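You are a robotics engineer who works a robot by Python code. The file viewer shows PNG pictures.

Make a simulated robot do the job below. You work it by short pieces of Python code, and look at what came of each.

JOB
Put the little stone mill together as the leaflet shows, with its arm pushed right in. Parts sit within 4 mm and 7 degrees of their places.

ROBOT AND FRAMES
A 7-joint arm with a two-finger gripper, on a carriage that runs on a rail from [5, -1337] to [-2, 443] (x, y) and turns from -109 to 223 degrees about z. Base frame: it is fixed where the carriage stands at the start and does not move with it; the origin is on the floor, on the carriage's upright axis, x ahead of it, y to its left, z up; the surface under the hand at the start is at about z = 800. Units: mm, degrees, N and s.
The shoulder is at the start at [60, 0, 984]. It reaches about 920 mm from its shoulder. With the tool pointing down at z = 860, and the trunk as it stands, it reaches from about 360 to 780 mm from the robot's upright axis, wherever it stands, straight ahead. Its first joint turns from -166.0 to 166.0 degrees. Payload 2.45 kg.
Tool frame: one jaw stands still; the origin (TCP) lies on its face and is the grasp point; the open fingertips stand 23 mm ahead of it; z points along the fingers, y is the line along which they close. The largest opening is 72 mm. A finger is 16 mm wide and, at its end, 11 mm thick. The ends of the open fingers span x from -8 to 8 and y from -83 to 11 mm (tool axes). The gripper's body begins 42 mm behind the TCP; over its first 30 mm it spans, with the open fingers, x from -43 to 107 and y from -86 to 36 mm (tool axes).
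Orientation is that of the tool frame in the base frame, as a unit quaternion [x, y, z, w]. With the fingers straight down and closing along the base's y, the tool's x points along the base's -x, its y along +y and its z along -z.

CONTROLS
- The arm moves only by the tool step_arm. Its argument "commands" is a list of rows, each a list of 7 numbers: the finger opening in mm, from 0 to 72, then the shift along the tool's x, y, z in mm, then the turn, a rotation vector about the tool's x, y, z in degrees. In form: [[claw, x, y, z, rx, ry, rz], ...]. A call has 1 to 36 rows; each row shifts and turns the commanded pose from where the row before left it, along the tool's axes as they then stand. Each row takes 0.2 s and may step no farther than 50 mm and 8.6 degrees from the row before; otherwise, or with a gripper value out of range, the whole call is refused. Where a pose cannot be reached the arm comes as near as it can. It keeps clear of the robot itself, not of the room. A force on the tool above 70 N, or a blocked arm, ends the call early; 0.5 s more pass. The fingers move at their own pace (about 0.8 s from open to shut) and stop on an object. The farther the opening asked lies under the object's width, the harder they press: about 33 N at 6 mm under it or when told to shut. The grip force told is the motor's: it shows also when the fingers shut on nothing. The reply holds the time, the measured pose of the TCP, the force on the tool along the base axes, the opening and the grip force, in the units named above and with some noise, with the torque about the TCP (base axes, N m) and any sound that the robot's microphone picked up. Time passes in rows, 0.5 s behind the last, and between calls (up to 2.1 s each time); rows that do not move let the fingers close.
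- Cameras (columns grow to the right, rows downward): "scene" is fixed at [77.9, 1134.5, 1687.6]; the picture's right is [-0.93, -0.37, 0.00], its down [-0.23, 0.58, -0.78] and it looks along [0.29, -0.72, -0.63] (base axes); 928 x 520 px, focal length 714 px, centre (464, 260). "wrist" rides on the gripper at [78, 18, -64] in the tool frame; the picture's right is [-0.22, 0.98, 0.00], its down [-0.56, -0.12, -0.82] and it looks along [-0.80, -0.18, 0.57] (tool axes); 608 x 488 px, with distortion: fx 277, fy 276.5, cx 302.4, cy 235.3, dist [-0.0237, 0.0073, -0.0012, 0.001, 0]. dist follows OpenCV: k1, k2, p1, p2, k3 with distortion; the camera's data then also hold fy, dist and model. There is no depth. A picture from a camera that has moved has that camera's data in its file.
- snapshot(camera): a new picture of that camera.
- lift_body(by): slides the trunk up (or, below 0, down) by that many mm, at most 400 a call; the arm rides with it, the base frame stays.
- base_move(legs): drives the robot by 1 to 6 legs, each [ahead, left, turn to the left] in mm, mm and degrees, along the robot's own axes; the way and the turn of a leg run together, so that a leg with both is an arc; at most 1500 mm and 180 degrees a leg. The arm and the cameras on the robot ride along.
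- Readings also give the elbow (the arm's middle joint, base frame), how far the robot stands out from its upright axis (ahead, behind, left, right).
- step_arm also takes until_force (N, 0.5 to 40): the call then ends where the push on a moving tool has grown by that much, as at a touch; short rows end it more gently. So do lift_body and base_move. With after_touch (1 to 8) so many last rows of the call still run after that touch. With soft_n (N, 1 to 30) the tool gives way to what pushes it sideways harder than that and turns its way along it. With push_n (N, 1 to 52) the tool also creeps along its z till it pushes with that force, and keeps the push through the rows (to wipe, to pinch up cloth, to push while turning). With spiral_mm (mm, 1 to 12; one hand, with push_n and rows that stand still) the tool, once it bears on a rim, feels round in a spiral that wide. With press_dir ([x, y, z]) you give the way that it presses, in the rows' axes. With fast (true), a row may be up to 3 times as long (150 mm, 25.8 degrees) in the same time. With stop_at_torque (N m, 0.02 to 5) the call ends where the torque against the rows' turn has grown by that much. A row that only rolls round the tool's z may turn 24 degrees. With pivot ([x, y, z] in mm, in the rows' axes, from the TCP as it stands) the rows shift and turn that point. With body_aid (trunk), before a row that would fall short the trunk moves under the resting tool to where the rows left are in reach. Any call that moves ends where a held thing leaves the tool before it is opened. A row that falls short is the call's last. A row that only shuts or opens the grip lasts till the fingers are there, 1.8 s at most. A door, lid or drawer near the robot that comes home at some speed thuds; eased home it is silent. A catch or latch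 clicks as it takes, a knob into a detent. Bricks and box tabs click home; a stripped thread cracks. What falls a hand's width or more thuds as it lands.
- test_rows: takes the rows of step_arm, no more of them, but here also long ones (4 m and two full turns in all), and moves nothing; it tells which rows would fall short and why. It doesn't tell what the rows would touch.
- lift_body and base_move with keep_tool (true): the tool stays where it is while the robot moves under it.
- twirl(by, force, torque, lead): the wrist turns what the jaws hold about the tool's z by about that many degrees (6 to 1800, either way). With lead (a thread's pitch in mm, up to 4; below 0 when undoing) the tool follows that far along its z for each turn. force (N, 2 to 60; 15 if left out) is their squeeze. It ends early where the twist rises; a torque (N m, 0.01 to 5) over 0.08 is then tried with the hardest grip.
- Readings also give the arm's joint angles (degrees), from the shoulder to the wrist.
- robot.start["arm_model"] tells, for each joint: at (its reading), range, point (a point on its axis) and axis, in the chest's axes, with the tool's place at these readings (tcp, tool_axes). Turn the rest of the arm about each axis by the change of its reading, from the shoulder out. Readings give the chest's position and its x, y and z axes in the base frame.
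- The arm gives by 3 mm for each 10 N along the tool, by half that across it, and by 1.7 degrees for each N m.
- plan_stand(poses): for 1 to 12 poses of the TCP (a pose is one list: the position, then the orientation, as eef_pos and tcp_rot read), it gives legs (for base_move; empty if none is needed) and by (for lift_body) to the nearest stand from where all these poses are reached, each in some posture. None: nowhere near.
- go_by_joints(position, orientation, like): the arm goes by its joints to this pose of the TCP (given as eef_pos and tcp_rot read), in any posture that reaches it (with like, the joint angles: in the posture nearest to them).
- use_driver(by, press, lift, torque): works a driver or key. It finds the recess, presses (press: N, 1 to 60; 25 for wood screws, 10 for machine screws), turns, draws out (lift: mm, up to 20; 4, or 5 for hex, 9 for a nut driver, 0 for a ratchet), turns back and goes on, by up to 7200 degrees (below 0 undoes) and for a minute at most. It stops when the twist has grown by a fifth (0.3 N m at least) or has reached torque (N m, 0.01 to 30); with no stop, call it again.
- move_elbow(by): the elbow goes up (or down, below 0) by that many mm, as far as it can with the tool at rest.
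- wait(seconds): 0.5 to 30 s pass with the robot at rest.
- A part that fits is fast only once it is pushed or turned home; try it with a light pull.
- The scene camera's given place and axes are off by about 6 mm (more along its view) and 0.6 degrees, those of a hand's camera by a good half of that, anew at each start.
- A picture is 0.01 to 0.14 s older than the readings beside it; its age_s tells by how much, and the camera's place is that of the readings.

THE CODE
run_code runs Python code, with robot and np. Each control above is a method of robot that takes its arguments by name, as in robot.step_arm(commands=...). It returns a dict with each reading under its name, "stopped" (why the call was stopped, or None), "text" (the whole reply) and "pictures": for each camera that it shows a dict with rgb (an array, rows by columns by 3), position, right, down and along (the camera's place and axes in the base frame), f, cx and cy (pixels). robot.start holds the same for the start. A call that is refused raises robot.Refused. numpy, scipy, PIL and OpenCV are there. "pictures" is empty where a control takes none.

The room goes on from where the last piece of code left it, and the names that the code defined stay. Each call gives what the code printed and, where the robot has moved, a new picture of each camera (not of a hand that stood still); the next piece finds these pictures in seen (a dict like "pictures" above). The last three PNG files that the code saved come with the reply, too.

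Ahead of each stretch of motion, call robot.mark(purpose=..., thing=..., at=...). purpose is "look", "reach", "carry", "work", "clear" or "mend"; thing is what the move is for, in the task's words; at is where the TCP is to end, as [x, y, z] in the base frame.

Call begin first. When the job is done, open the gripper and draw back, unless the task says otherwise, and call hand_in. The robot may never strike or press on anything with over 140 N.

Request:
begin()

```text
The code runs in /workdir/runs/start0.
time: 0.0
eef_pos: [397.5, 60.2, 1072.0]
tcp_rot: [0.0, 1.0, 0.0, 0.0]
contact_force: [-0.7, 0.4, -0.5]
moment: [0.0, 0.01, 0.01]
opening: 72.0
finger_force: 0.1
joint angles: [-17.2, 1.1, -6.9, 120.3, -18.8, 69.0, -8.7]
elbow: [106.4, 9.3, 1391.4]
trunk travel left (down, up): [-467.0, 123.0]
robot x, y, heading: [0.4, -1.4, -0.1]
stands out: [450.0, 228.0, 653.0, 1548.0]
chest position: [0.1, -0.1, 983.9]
chest axes: [[1.0, 0.0, 0.0], [0.0, 1.0, 0.0], [0.0, 0.0, 1.0]]
at 0 s; pictures: scene, wrist
```

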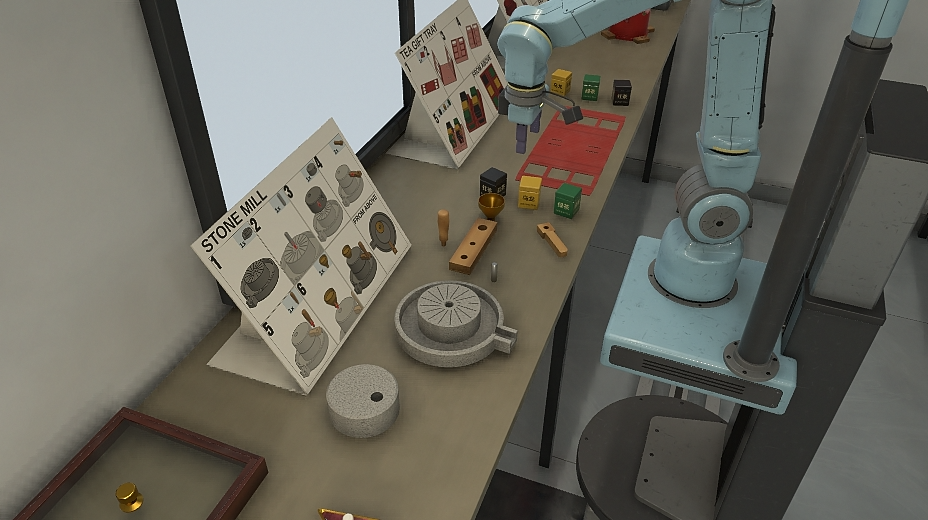

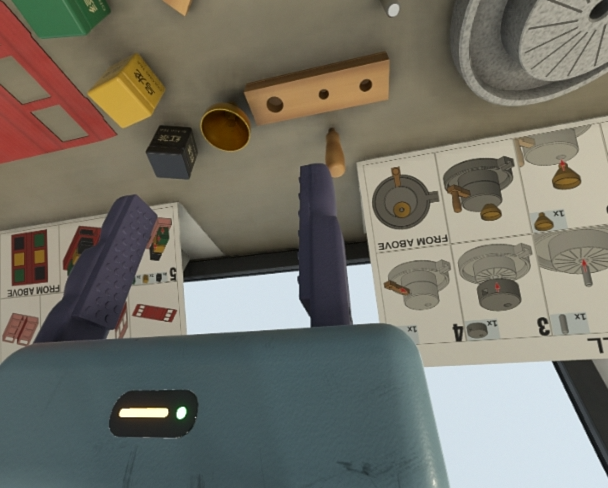

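```python
from PIL import Image
import cv2
print(robot.start.keys())
print(robot.start['arm_model'])
P=robot.start['pictures']
for k in P:
    print(k,{a:b for a,b in P[k].items() if a!='rgb'})
def crop(rgb,box,s,name,rot=0):
    im=Image.fromarray(rgb).crop(box)
    im=im.resize((int(im.width*s),int(im.height*s)),Image.LANCZOS)
    if rot: im=im.rotate(rot,expand=True)
    im.save(name)
crop(P['scene']['rgb'],(180,110,430,400),4,'a.png')
crop(P['scene']['rgb'],(310,160,600,450),4,'b.png')
crop(P['wrist']['rgb'],(340,100,608,380),4,'c.png',180)
```

```text
dict_keys(['stopped', 'text', 'time', 'eef_pos', 'tcp_rot', 'contact_force', 'moment', 'opening', 'finger_force', 'joint angles', 'elbow', 'trunk travel left (down, up)', 'robot x, y, heading', 'stands out', 'chest position', 'chest axes', 'pictures', 'arm_model'])
{'at': [-17.22, 1.05, -6.93, 120.25, -18.81, 68.96, -8.73], 'range': [[-164.0, 164.0], [-84.0, 118.0], [-147.0, 147.0], [2.0, 147.0], [-164.0, 164.0], [-164.0, 164.0], [-172.0, 172.0]], 'point': [[60.0, 0.0, -168.4], [60.0, 0.0, 0.0], [62.1, 0.7, 121.7], [104.8, 9.1, 405.1], [211.5, 28.4, 383.9], [396.9, 61.8, 269.5], [396.9, 61.8, 199.5]], 'axis': [[0.0, 0.0, -1.0], [-0.296, 0.9552, 0.0], [0.0175, 0.0054, 0.9998], [-0.1786, 0.9839, -0.0022], [0.841, 0.1515, -0.5194], [0.1316, 0.8559, -0.5002], [-0.0001, 0.0, -1.0]], 'slides': [False, False, False, False, False, False, False], 'tcp': [396.9, 61.8, 87.9], 'tool_axes': [[-1.0, 0.0002, 0.0001], [0.0002, 1.0, 0.0], [-0.0001, 0.0, -1.0]]}
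scene {'position': array([  77.9, 1134.5, 1687.6]), 'right': array([-0.9278, -0.373 ,  0.    ]), 'down': array([-0.2335,  0.5808, -0.7798]), 'along': array([ 0.2908, -0.7236, -0.626 ]), 'f': 714.3, 'cx': 464.0, 'cy': 260.0, 'age_s': 0.047}
wrist {'position': array([ 320.3,   79.5, 1135.8]), 'right': array([0.217 , 0.9762, 0.0014]), 'down': array([ 0.5591, -0.1255,  0.8195]), 'along': array([ 0.8002, -0.1771, -0.573 ]), 'f': 277.0, 'cx': 302.4, 'cy': 235.3, 'fy': 276.5, 'dist': array([-0.0237,  0.0073, -0.0012,  0.001 ,  0.    ]), 'model': 'radial', 'age_s': 0.037}
at 0 s; pictures: a.png, b.png, c.png
```

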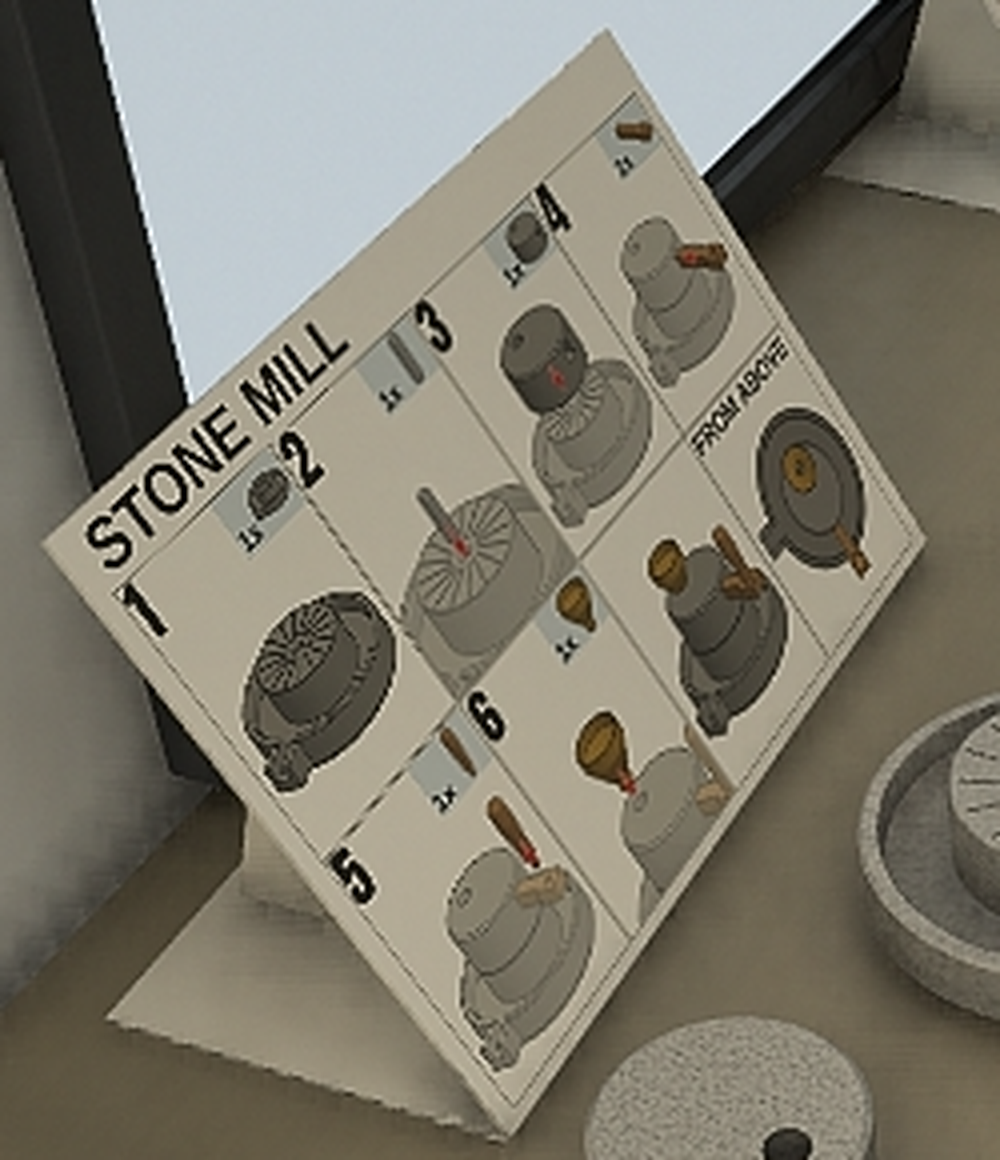

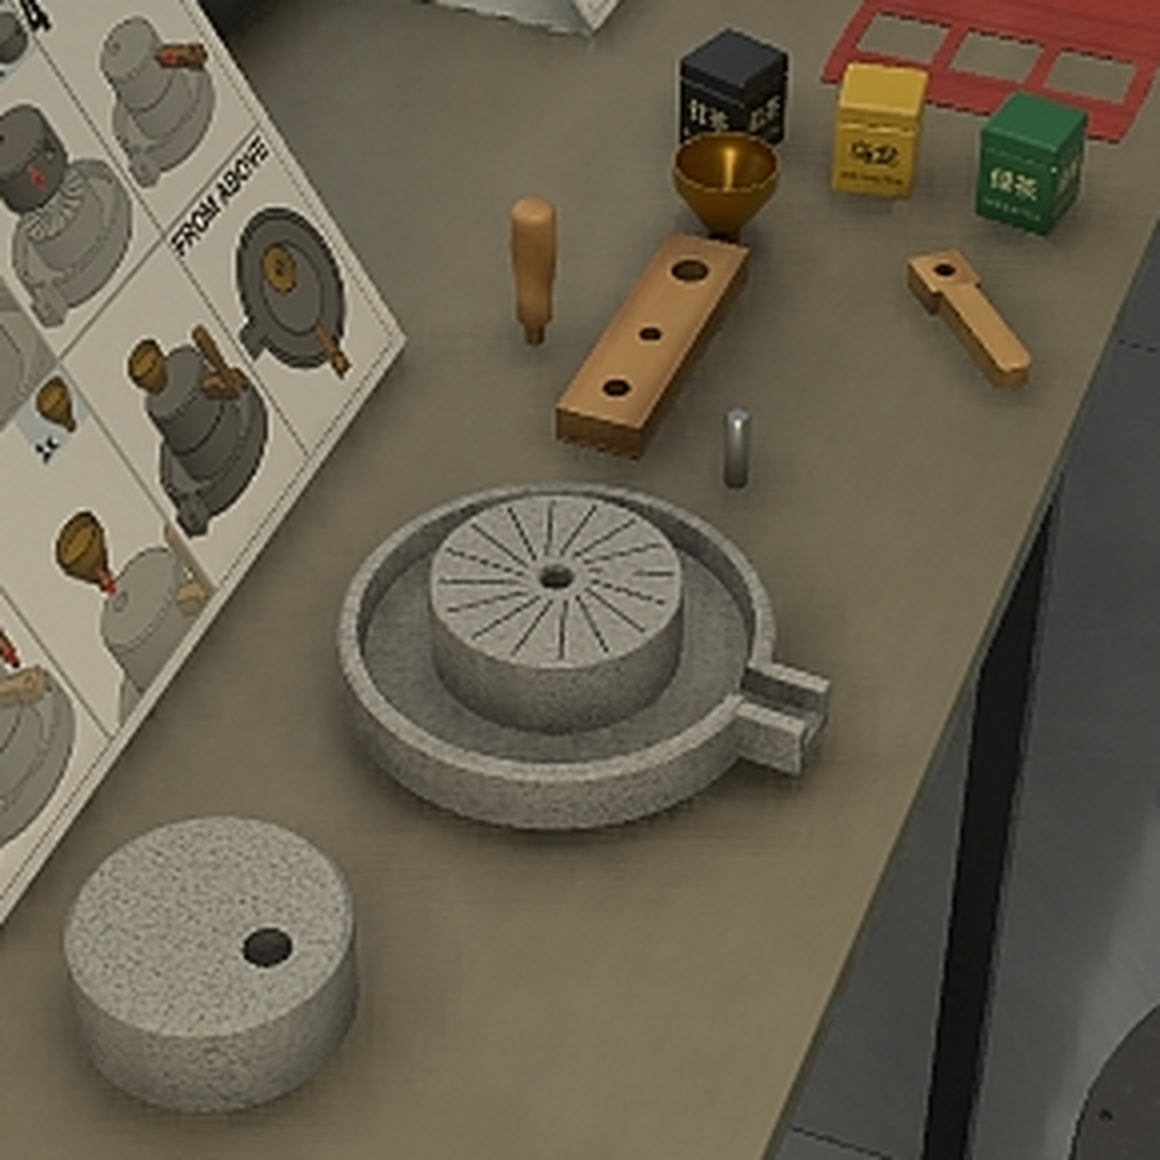

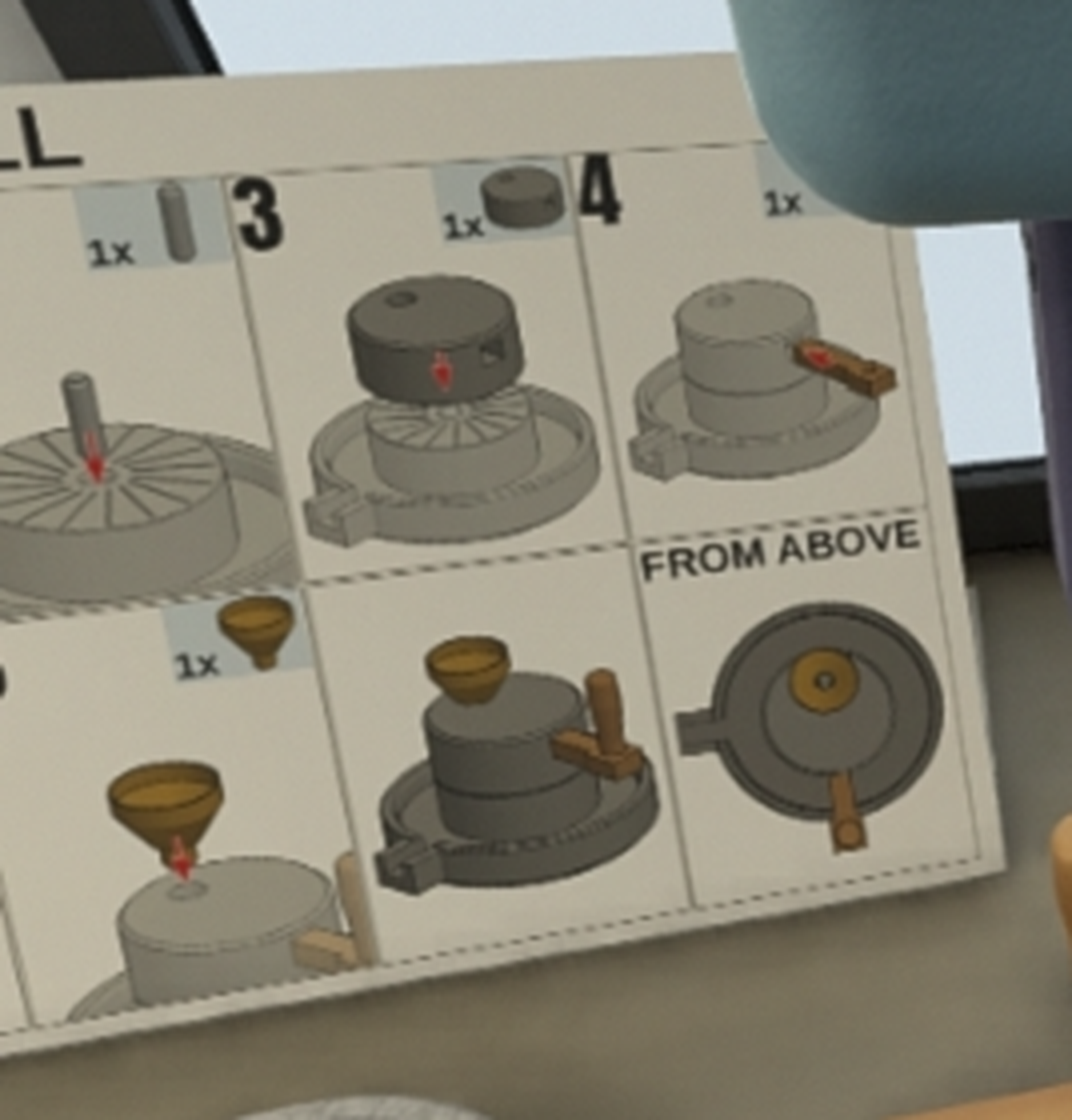

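```python
from scipy.spatial.transform import Rotation as Rot
np.set_printoptions(precision=2,suppress=True,linewidth=160)
def snap(cam,n=1):
    ims=[];
    for i in range(n):
        r=robot.snapshot(camera=cam); c=r['pictures'][cam]; ims.append(c['rgb'].astype(float))
    c=dict(c); c['rgb']=np.clip(np.mean(ims,0)+0.5,0,255).astype(np.uint8); c['r']={k:v for k,v in r.items() if k!='pictures'}
    return c
def ray(c,u,v):
    if 'dist' in c:
        K=np.array([[c['f'],0,c['cx']],[0,c['fy'],c['cy']],[0,0,1]])
        x,y=cv2.undistortPoints(np.array([[[u,v]]],float),K,np.array(c['dist'],float))[0,0]
    else:
        x=(u-c['cx'])/c['f']; y=(v-c['cy'])/c['f']
    d=np.array(c['along'])+x*np.array(c['right'])+y*np.array(c['down'])
    return np.array(c['position'],float),d/np.linalg.norm(d)
def onz(c,u,v,z):
    o,d=ray(c,u,v); return o+d*(z-o[2])/d[2]
def proj(c,p):
    p=np.atleast_2d(np.array(p,float))-np.array(c['position'])
    X=np.stack([p@c['right'],p@c['down'],p@c['along']],1)
    x=X[:,0]/X[:,2]; y=X[:,1]/X[:,2]
    if 'dist' in c:
        k1,k2,p1,p2,k3=c['dist']; r2=x*x+y*y; f=1+k1*r2+k2*r2*r2+k3*r2**3
        x,y=x*f+2*p1*x*y+p2*(r2+2*x*x), y*f+p1*(r2+2*y*y)+2*p2*x*y
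    return np.stack([c['cx']+c['f']*x,c['cy']+c.get('fy',c['f'])*y],1)
def tri(obs):
    A=np.zeros((3,3));b=np.zeros(3);R=[]
    for c,u,v in obs:
        o,d=ray(c,u,v);M=np.eye(3)-np.outer(d,d);A+=M;b+=M@o;R.append((o,M))
    p=np.linalg.solve(A,b)
    return p,[round(float(np.linalg.norm(M@(p-o))),1) for o,M in R]
S0=snap('scene',6); W0=snap('wrist',6)
print(S0['r'])
from PIL import ImageDraw
def gcrop(c,box,s,name,step=10,pts=None,gain=1.0):
    rgb=c['rgb'] if isinstance(c,dict) else c
    rgb=np.clip(rgb.astype(float)*gain,0,255).astype(np.uint8)
    im=Image.fromarray(rgb).crop(box); im=im.resize((int(im.width*s),int(im.height*s)),Image.BICUBIC)
    d=ImageDraw.Draw(im)
    for u in range((box[0]//step+1)*step,box[2],step):
        x=(u-box[0]+0.5)*s; d.line([(x,0),(x,8)],fill=(255,255,0)); d.text((x-8,9),str(u),fill=(255,255,0))
        for v in range((box[1]//step+1)*step,box[3],step):
            y=(v-box[1]+0.5)*s; d.point([(x,y),(x+1,y),(x,y+1),(x-1,y),(x,y-1)],fill=(0,255,255))
    for v in range((box[1]//step+1)*step,box[3],step):
        y=(v-box[1]+0.5)*s; d.line([(0,y),(8,y)],fill=(255,255,0)); d.text((10,y-5),str(v),fill=(255,255,0))
    if pts is not None:
        for u,v in pts:
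            x=(u-box[0]+0.5)*s;y=(v-box[1]+0.5)*s; d.ellipse([x-1,y-1,x+1,y+1],fill=(255,0,0))
    im.save(name)
gcrop(S0,(420,160,590,300),7,'a.png')
gcrop(S0,(315,270,530,445),6,'b.png')
gcrop(W0,(140,0,440,200),4,'c.png',20)
```

```text
{'stopped': None, 'text': 'taken', 'taken': ''}
at 0 s; pictures: a.png, b.png, c.png
```

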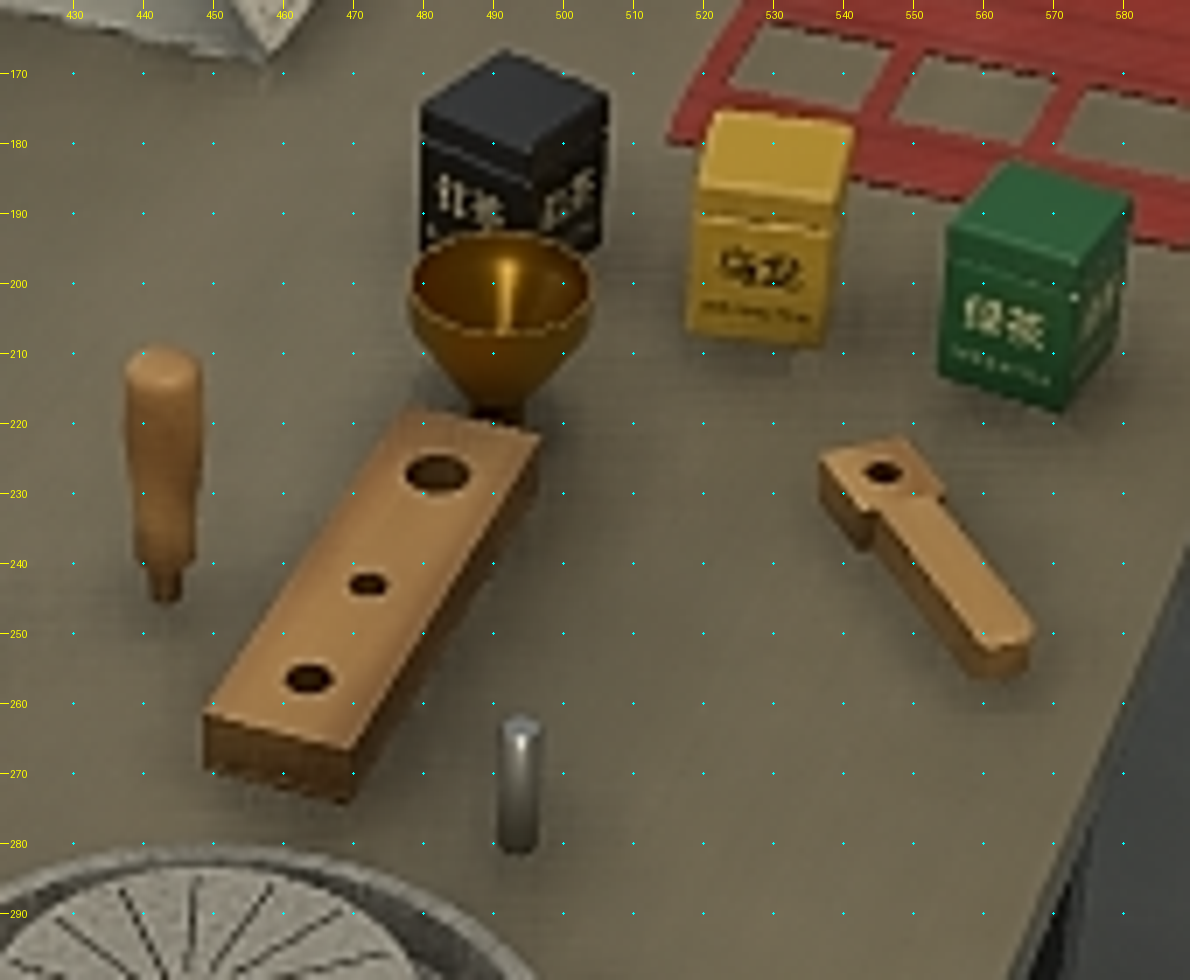

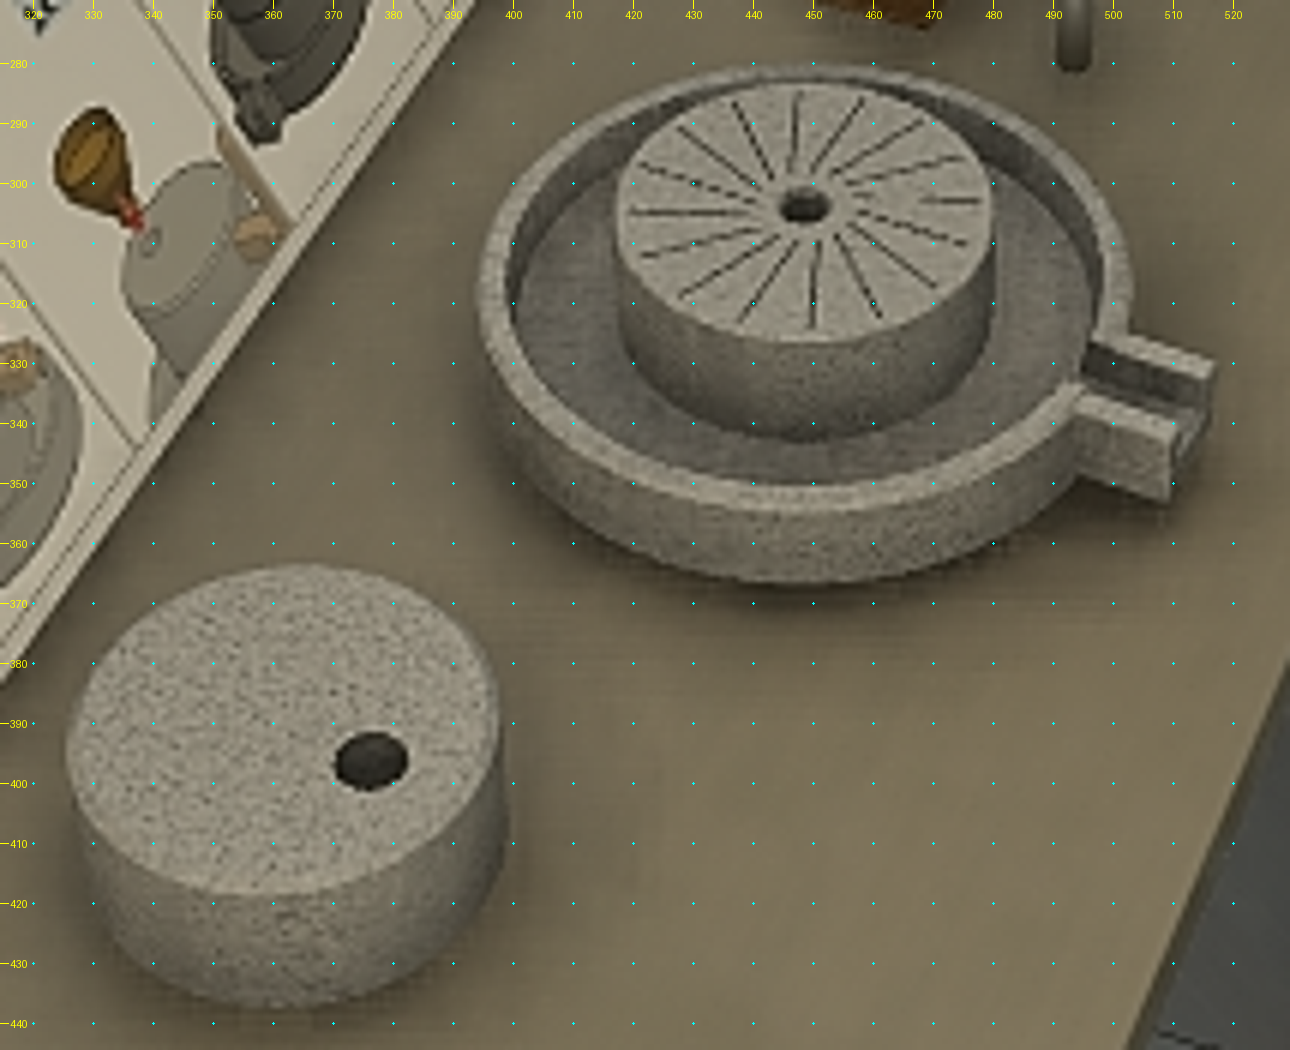

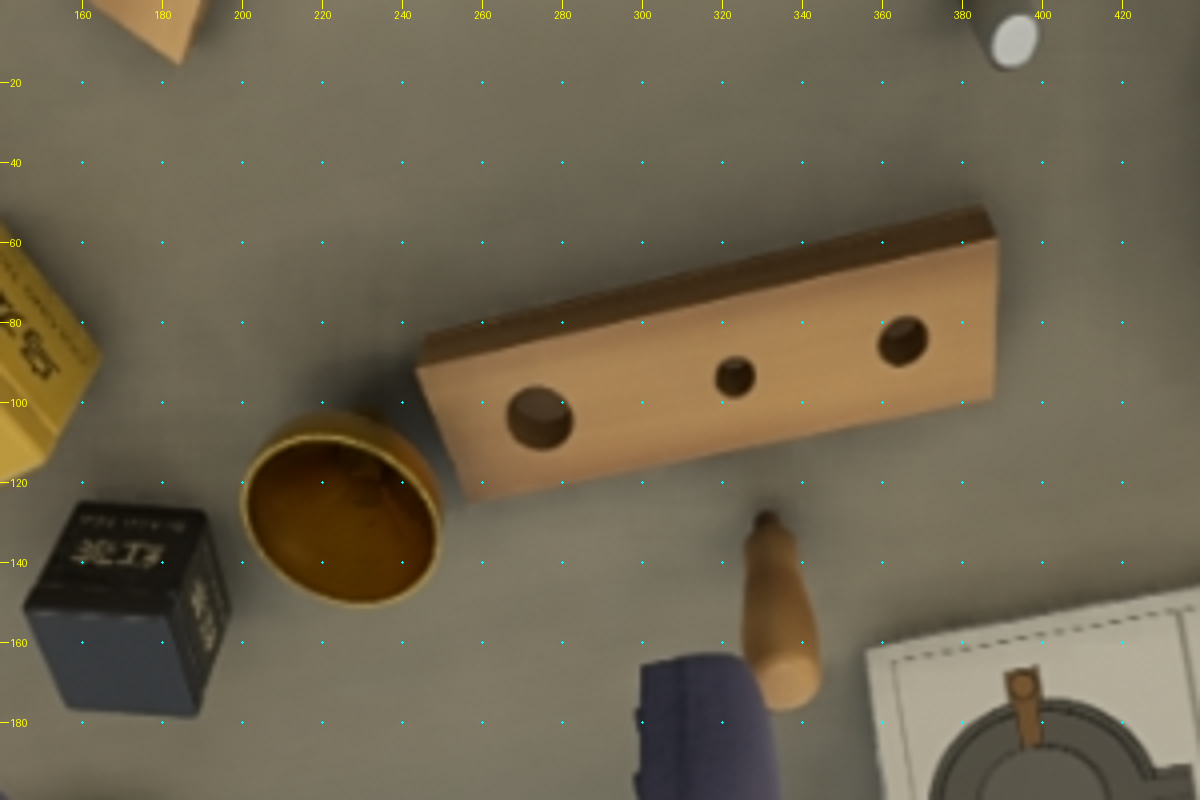

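```python
pairs={'rack big':((482,227.2),(274.3,103.8)),'rack mid':((472.1,243),(323.2,93.5)),'rack 3':((463.6,256.4),(365.2,84.6)),
'rack c1':((469.8,266.4),(388.8,59)),'rack c2':((448.6,261.4),(387.8,99)),'rack c3':((496.7,221.8),(243.7,91.2)),
'pin top':((494,263.8),(393.2,9.6)),'handle top':((443,211.8),(336,169.5)),'funnel rim':((491,199.8),(224.7,129.3)),
'arm corner':((536.4,224.8),(184.2,15.5)),'hole':((448.5,303.8),(598,10.5))}
for k,(a,b) in pairs.items():
    print(k,*tri([(S0,*a),(W0,*b)]))
for k,uv in {'pin bot':(493.4,279.3),'handle bot':(443.2,244.3),'rack c1 bot':(469.5,274.4),'arm tip':(562,255)}.items(): print(k,onz(S0,*uv,800))
for z in (840,850): 
    print(z,onz(S0,325.5,394,z),onz(S0,397.6,387,z),onz(S0,376.3,396.2,z),onz(S0,362,390.5,z))
# rectify leaflet
src=np.float32([[190.5,246],[332,117],[411.5,245],[307,395]])
dst=np.float32([[0,0],[1400,0],[1400,900],[0,900]])
H=cv2.getPerspectiveTransform(src,dst)
Image.fromarray(cv2.warpPerspective(S0['rgb'],H,(1400,900),flags=cv2.INTER_CUBIC)).save('a.png')
gcrop(W0,(430,0,608,130),7,'b.png',10)
```

```text
rack big [491.36   6.71 811.74] [0.6, 0.6]
rack mid [490.27  66.9  813.73] [1.1, 1.1]
rack 3 [489.43 115.22 815.23] [1.2, 1.2]
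rack c1 [466.74 140.48 816.11] [1.6, 1.6]
rack c2 [511.2  140.72 815.78] [1.9, 1.9]
rack c3 [469.69 -24.27 810.36] [0.2, 0.2]
pin top [417.76 139.25 836.01] [1.1, 1.1]
handle top [551.58  70.16 877.22] [1.7, 1.7]
funnel rim [494.26 -54.72 840.6 ] [0.0, 0.0]
arm corner [390.5  -55.24 802.72] [1.0, 1.0]
hole [445.45 297.08 858.69] [2.4, 2.4]
pin bot [415.76 142.39 800.  ]
handle bot [548.7   76.86 800.  ]
rack c1 bot [463.73 145.87 800.  ]
arm tip [314.11  20.48 800.  ]
840 [546.42 539.29 840.  ] [449.83 485.3  840.  ] [471.99 514.07 840.  ] [497.72 512.17 840.  ]
850 [540.9  546.32 850.  ] [445.44 492.96 850.  ] [467.34 521.39 850.  ] [492.77 519.51 850.  ]
at 0 s; pictures: a.png, b.png
```

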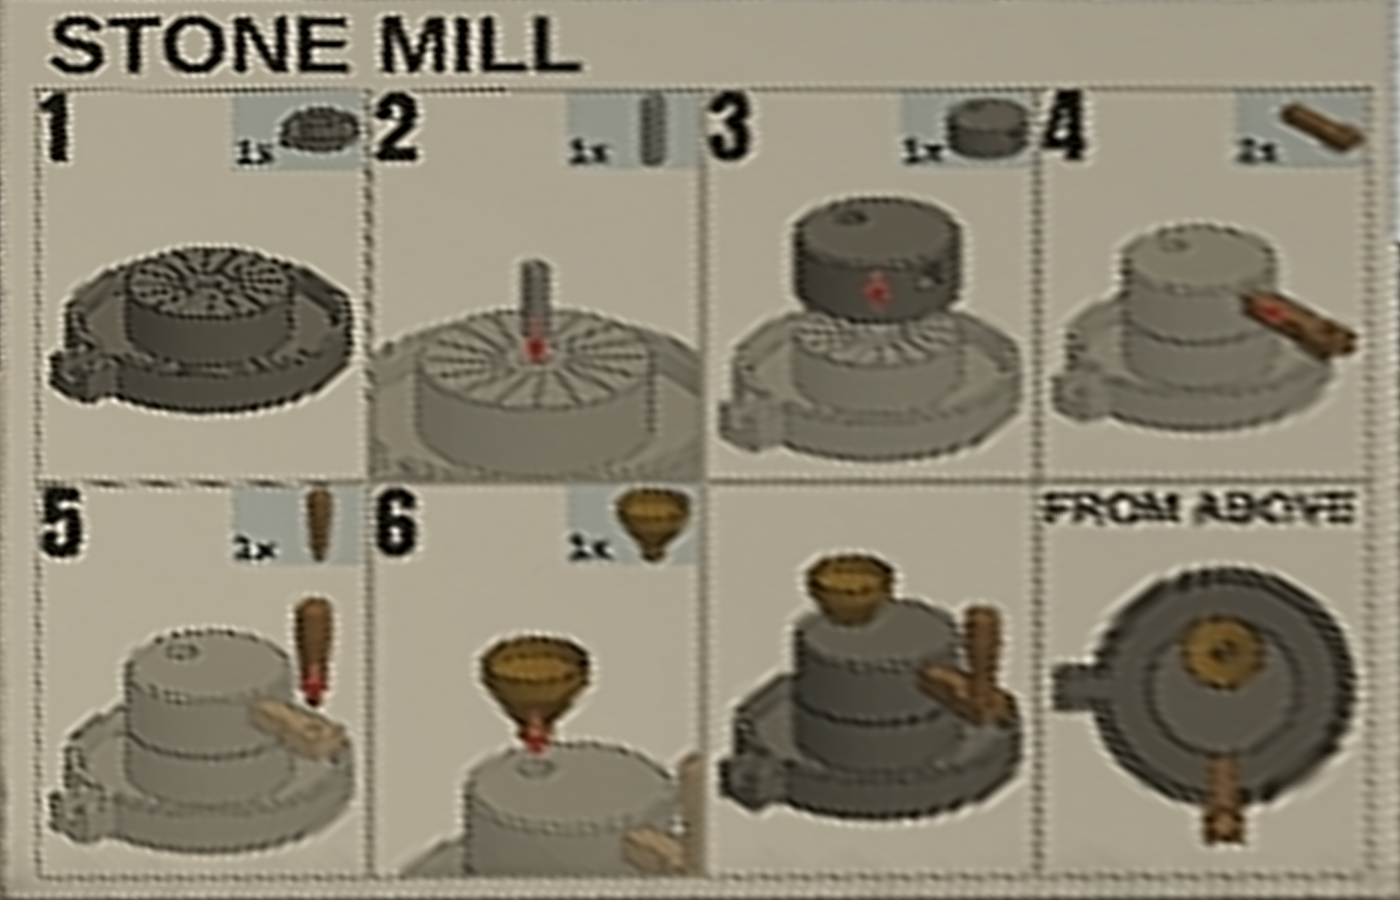

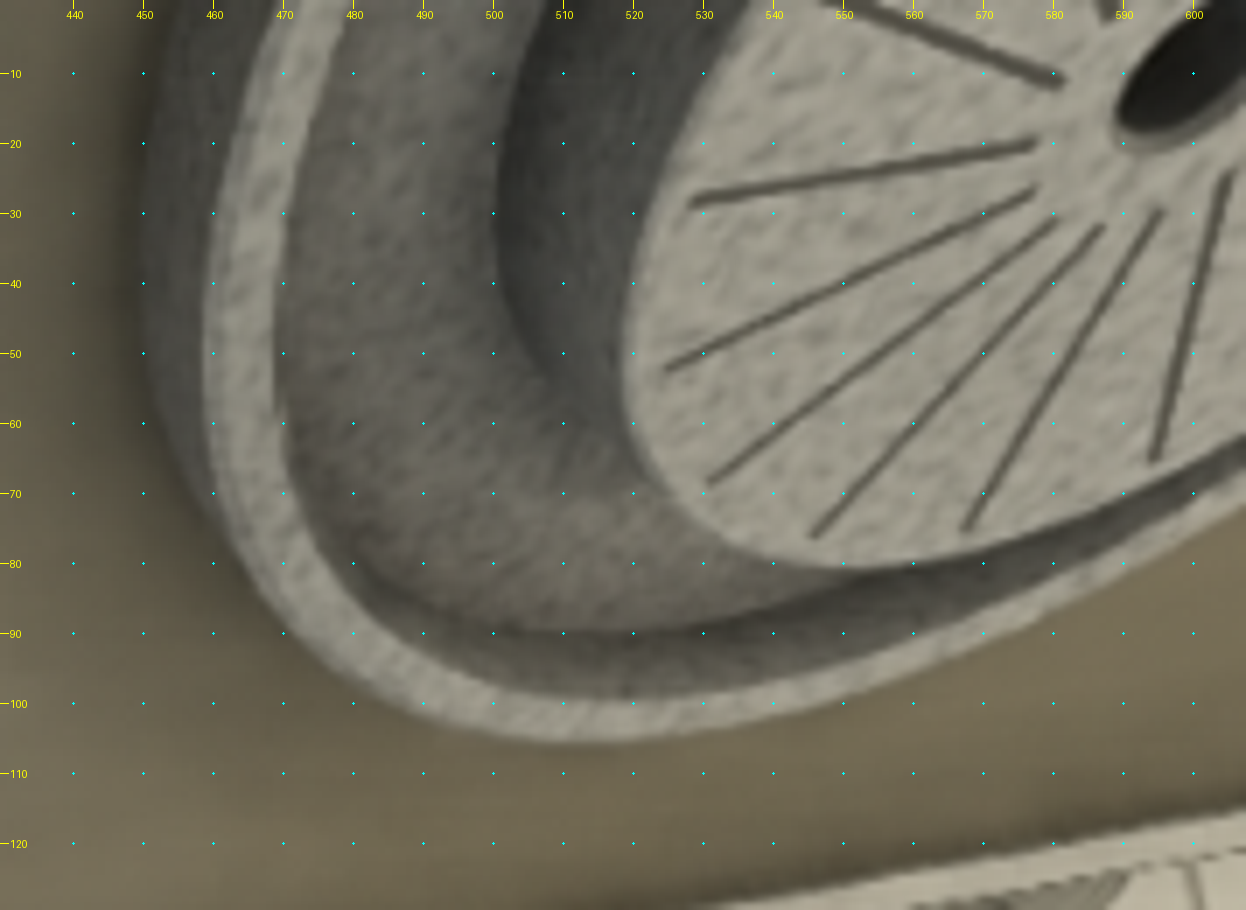

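```python
def T(r): return np.array(r['eef_pos'],float),Rot.from_quat(r['tcp_rot']).as_matrix()
p0,R0=T(robot.start)
pts=[]
for y in (0,11,-72,-83):
    for x in (-8,8):
        for z in (23,13,3,-7,-17,-27): pts.append(p0+R0@np.array([x,y,z]))
gcrop(W0,(270,150,380,340),6,'a.png',10,proj(W0,pts),gain=2.2)
gcrop(W0,(20,180,180,350),6,'b.png',10,proj(W0,pts),gain=2.2)
gcrop(S0,(490,70,600,170),10,'c.png',10,proj(S0,pts),gain=1.5)
```

```text
at 0 s; pictures: a.png, b.png, c.png
```

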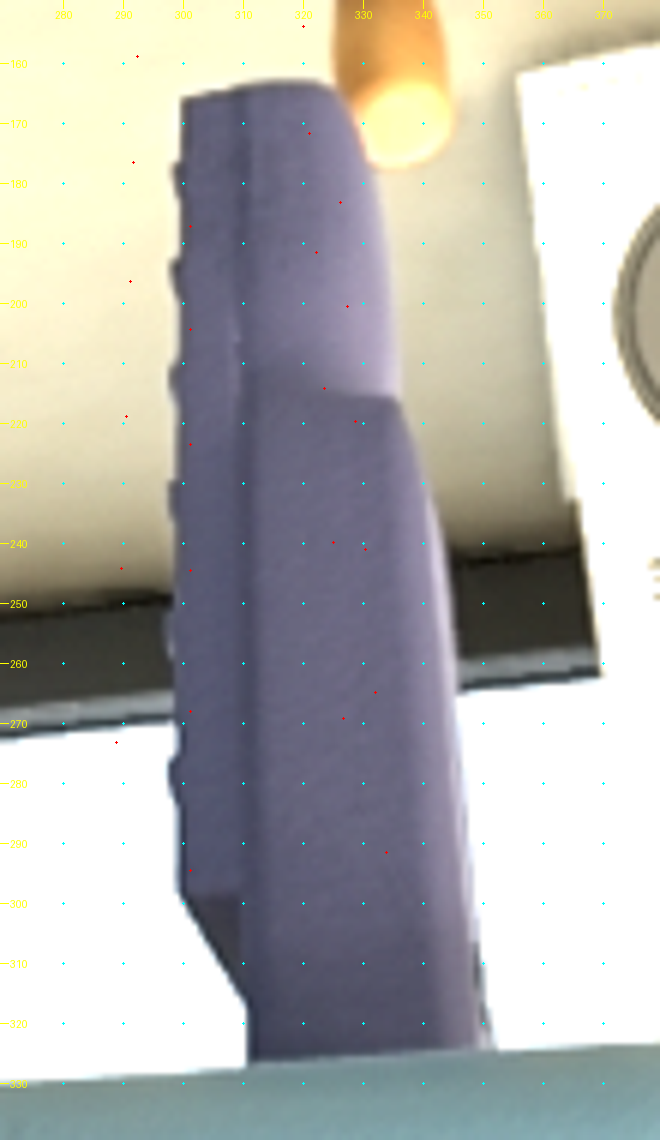

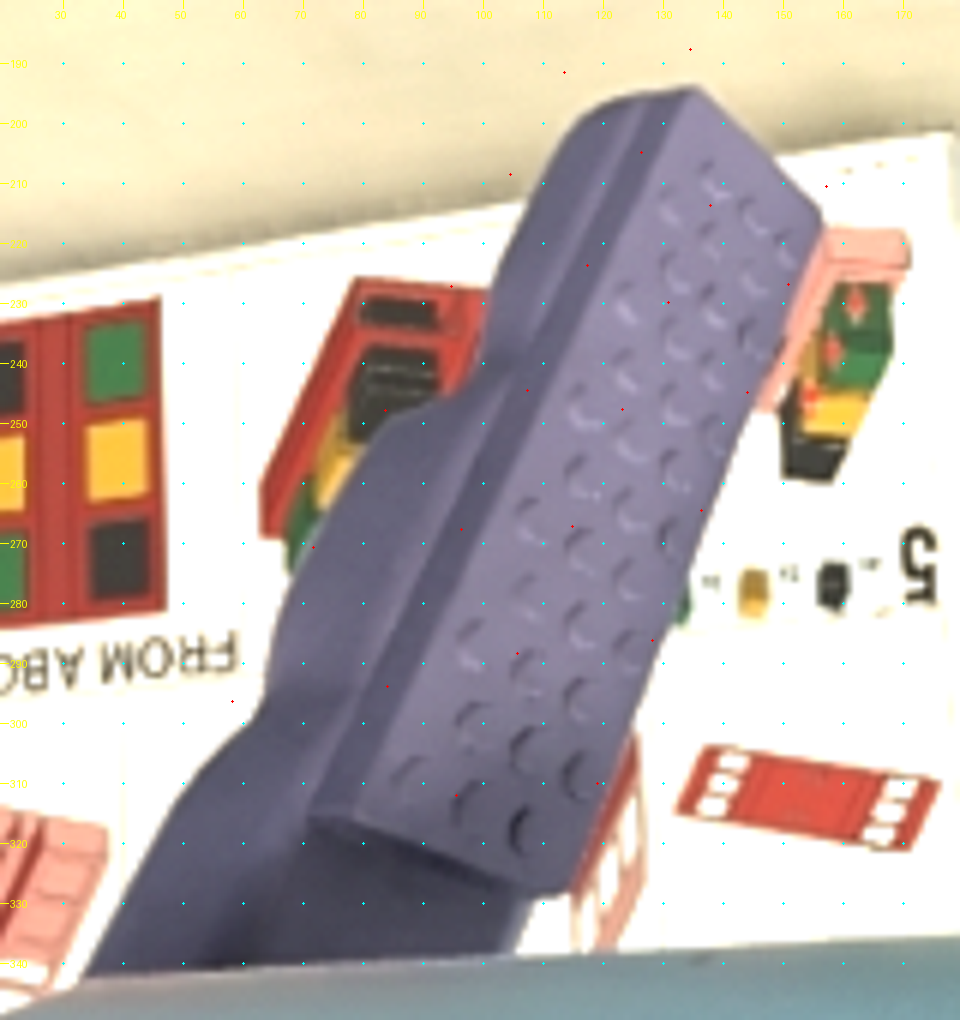

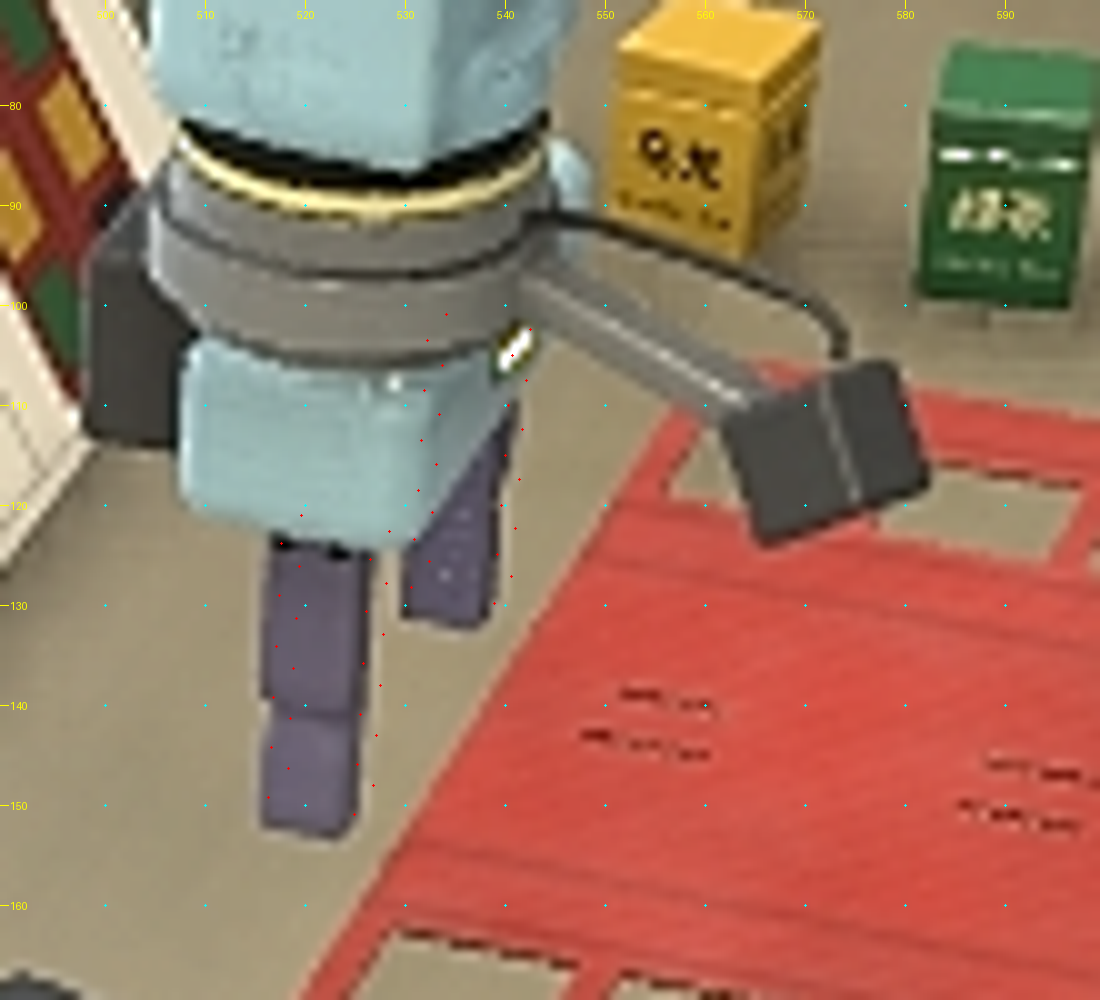

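```python
from scipy.spatial.transform import Slerp
RD=Rot.from_quat([0,1,0,0]).as_matrix()
def Rz(a): return Rot.from_euler('z',a,degrees=True).as_matrix()
def Ry(a): return Rot.from_euler('y',a,degrees=True).as_matrix()
def Rx(a): return Rot.from_euler('x',a,degrees=True).as_matrix()
def down(yaw): return Rz(yaw)@RD
def q(R): return list(Rot.from_matrix(R).as_quat())
for i in range(4):
    c=robot.snapshot(camera='wrist')['pictures']['wrist']; print(c['position'],np.round(c['along'],5).tolist())
for name,p,y in [('pin',(417,146,845),0),('pin in',(445,305,885),0),('stone',(467,520,850),90),('stone',(467,520,850),-90),('stone',(467,520,850),45),('stone',(467,520,950),90),
   ('arm',(365,-35,822),-50),('arm',(365,-35,822),130),('arm in',(445,200,905),-90),('arm in',(445,200,905),90),('handle',(551,80,880),0),('funnel',(494,-30,845),0)]:
    r=robot.plan_stand(poses=[list(map(float,p))+q(down(y))]); print(name,y,r['text'])
```

```text
[ 320.3   79.5 1135.8] [0.8002, -0.1771, -0.573]
[ 320.3   79.5 1135.8] [0.8002, -0.1771, -0.573]
[ 320.3   79.5 1135.8] [0.8002, -0.1771, -0.573]
[ 320.3   79.5 1135.8] [0.8002, -0.1771, -0.573]
pin 0 legs: []
by: 0.0
pin in 0 legs: []
by: 0.0
stone 90 legs: [[-0.5, 150.0, 0.0]]
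by: 0.0
stone -90 legs: [[-0.5, 150.0, 0.0]]
by: 0.0
stone 45 legs: [[-0.5, 150.0, 0.0]]
by: 0.0
stone 90 legs: [[-0.5, 150.0, 0.0]]
by: 0.0
arm -50 legs: []
by: 0.0
arm 130 legs: []
by: 0.0
arm in -90 legs: []
by: 0.0
arm in 90 legs: []
by: 0.0
handle 0 legs: []
by: 0.0
funnel 0 legs: []
by: 0.0
at 0 s; pictures: scene, wrist
```

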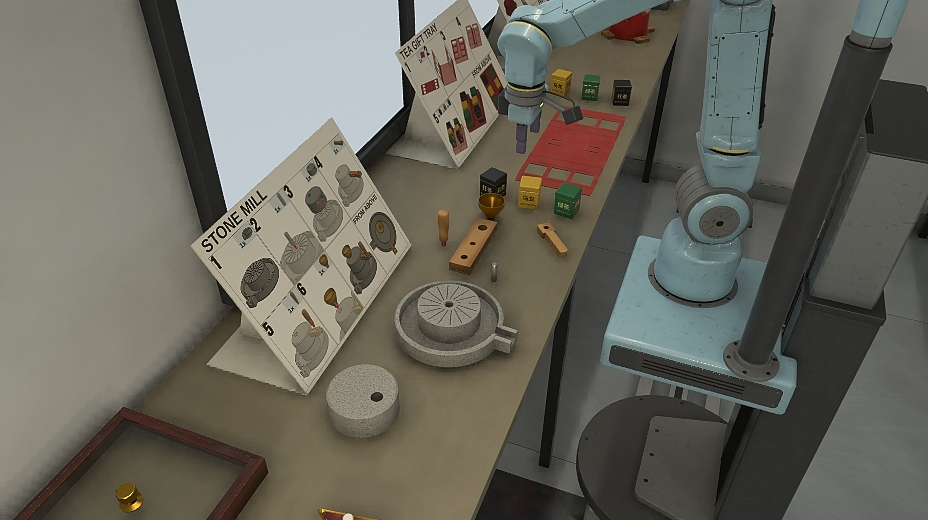

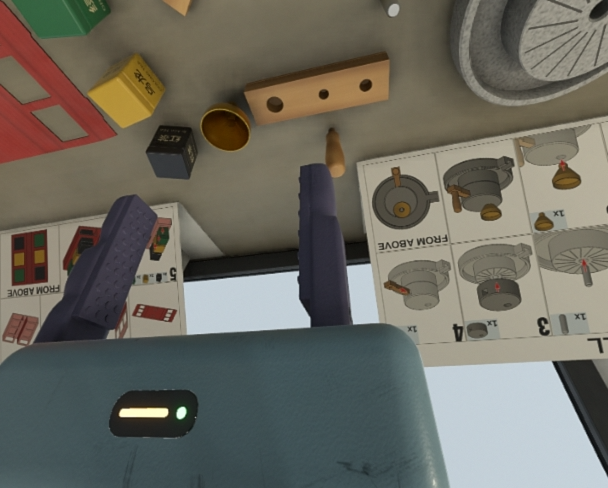

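```python
CUR={'p':p0.copy(),'R':R0.copy(),'g':72.0}
LAST=robot.start
def show(r):
    print({k:r[k] for k in ('time','eef_pos','tcp_rot','contact_force','moment','opening','finger_force','joint angles','stopped') if k in r})
    known={'time','eef_pos','tcp_rot','contact_force','moment','opening','finger_force','joint angles','stopped','text','pictures','elbow','trunk travel left (down, up)','robot x, y, heading','stands out','chest position','chest axes'}
    ex={k:v for k,v in r.items() if k not in known}
    if ex: print(ex)
def rows_from(poses,p=None,R=None):
    p=CUR['p'] if p is None else p; R=CUR['R'] if R is None else R
    rows=[]
    for pp,RR,g in poses:
        d=R.T@(pp-p); rv=Rot.from_matrix(R.T@RR).as_rotvec(degrees=True)
        rows.append([float(g),*map(float,d),*map(float,rv)]); p,R=pp,RR
    return rows
def path(wps,v=30,w=6.5,blend=True):
    """wps: list of (p,R,g); v mm/row peak, w deg/row peak; corners rounded"""
    Ps=[CUR['p']];Rs=[CUR['R']];Gs=[CUR['g']]
    for p,R,g in wps:
        Ps.append(np.array(p,float));Rs.append(Rs[-1] if R is None else R);Gs.append(Gs[-1] if g is None else g)
    L=[max(np.linalg.norm(Ps[i+1]-Ps[i])/v,np.degrees(Rot.from_matrix(Rs[i].T@Rs[i+1]).magnitude())/w,1e-3) for i in range(len(wps))]
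    S=np.concatenate([[0],np.cumsum(L)]); tot=S[-1]
    n=int(np.ceil(tot+(1.0 if tot>0.6 else 0)))
    sp=np.ones(n)
    if n>=3: sp[0]=sp[-1]=0.5
    s=np.cumsum(sp)/sp.sum()*tot; s[-1]=tot
    sl=Slerp(S,Rot.from_matrix(np.array(Rs))); Ps=np.array(Ps)
    def pos(x): return np.array([np.interp(x,S,Ps[:,k]) for k in range(3)])
    out=[]
    for x in s:
        h=min(0.6,x,tot-x) if blend else 0
        out.append(((pos(x-h)+pos(x)+pos(x+h))/3,sl(min(x,tot)).as_matrix(),float(np.interp(x,S,Gs))))
    return out
def run(poses,quiet=False,**kw):
    global LAST
    r=robot.step_arm(commands=rows_from(poses),**kw); LAST=r
    if r['stopped'] or any(k in kw for k in ('push_n','soft_n')):
        CUR['p'],CUR['R']=T(r)
    else:
        CUR['p'],CUR['R']=poses[-1][0].copy(),poses[-1][1].copy()
    CUR['g']=poses[-1][2]
    if not quiet: show(r)
    return r
def go(wps,v=30,w=6.5,hold=0,**kw):
    ps=path(wps,v,w); ps+= [ps[-1]]*hold
    return run(ps,**kw)
def test(wps,v=30,w=6.5):
    print(robot.test_rows(commands=rows_from(path(wps,v,w)))['text'])
V={}
def wshot(name,n=5):
    c=snap('wrist',n); c['tp'],c['tR']=T(LAST); c['cp'],c['cR']=CUR['p'].copy(),CUR['R'].copy(); c['open']=LAST['opening']; V[name]=c; return c
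W0['tp'],W0['tR']=p0,R0; W0['cp'],W0['cR']=p0,R0; W0['open']=72; V['w0']=W0
wp=[((417,149,935),down(0),36)]
test(wp)
robot.mark(purpose='reach',thing='steel pin',at=[417,146,845])
r=go(wp)
W1=wshot('w1'); print(r['text'])
Image.fromarray(W1['rgb']).resize((1216,976),Image.BICUBIC).save('a.png')
```

```text
every row is in reach
{'time': 1.8, 'eef_pos': [417.4, 150.6, 935.8], 'tcp_rot': [0.0, 1.0, 0.0, 0.0], 'contact_force': [0.6, 0.6, 0.3], 'moment': [-0.01, -0.04, -0.01], 'opening': 35.5, 'finger_force': 0.1, 'joint angles': [-24.6, 18.4, -2.0, 125.5, -9.7, 41.9, 11.0], 'stopped': None}
{"joints allow a turn about the tool's z of": [300.0, -230.0]}
time: 1.8
eef_pos: [417.4, 150.6, 935.8]
tcp_rot: [0.0, 1.0, 0.0, 0.0]
contact_force: [0.6, 0.6, 0.3]
moment: [-0.01, -0.04, -0.01]
opening: 35.5
finger_force: 0.1
joint angles: [-24.6, 18.4, -2.0, 125.5, -9.7, 41.9, 11.0]
elbow: [210.5, 68.3, 1356.1]
joints allow a turn about the tool's z of: [300.0, -230.0]
trunk travel left (down, up): [-467.0, 123.0]
robot x, y, heading: [0.4, -1.4, -0.1]
stands out: [477.0, 228.0, 653.0, 1548.0]
chest position: [0.3, -0.1, 983.9]
chest axes: [[1.0, 0.0, -0.0002], [0.0, 1.0, -0.0001], [0.0002, 0.0001, 1.0]]
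at 2 s; pictures: scene, wrist, a.png
```

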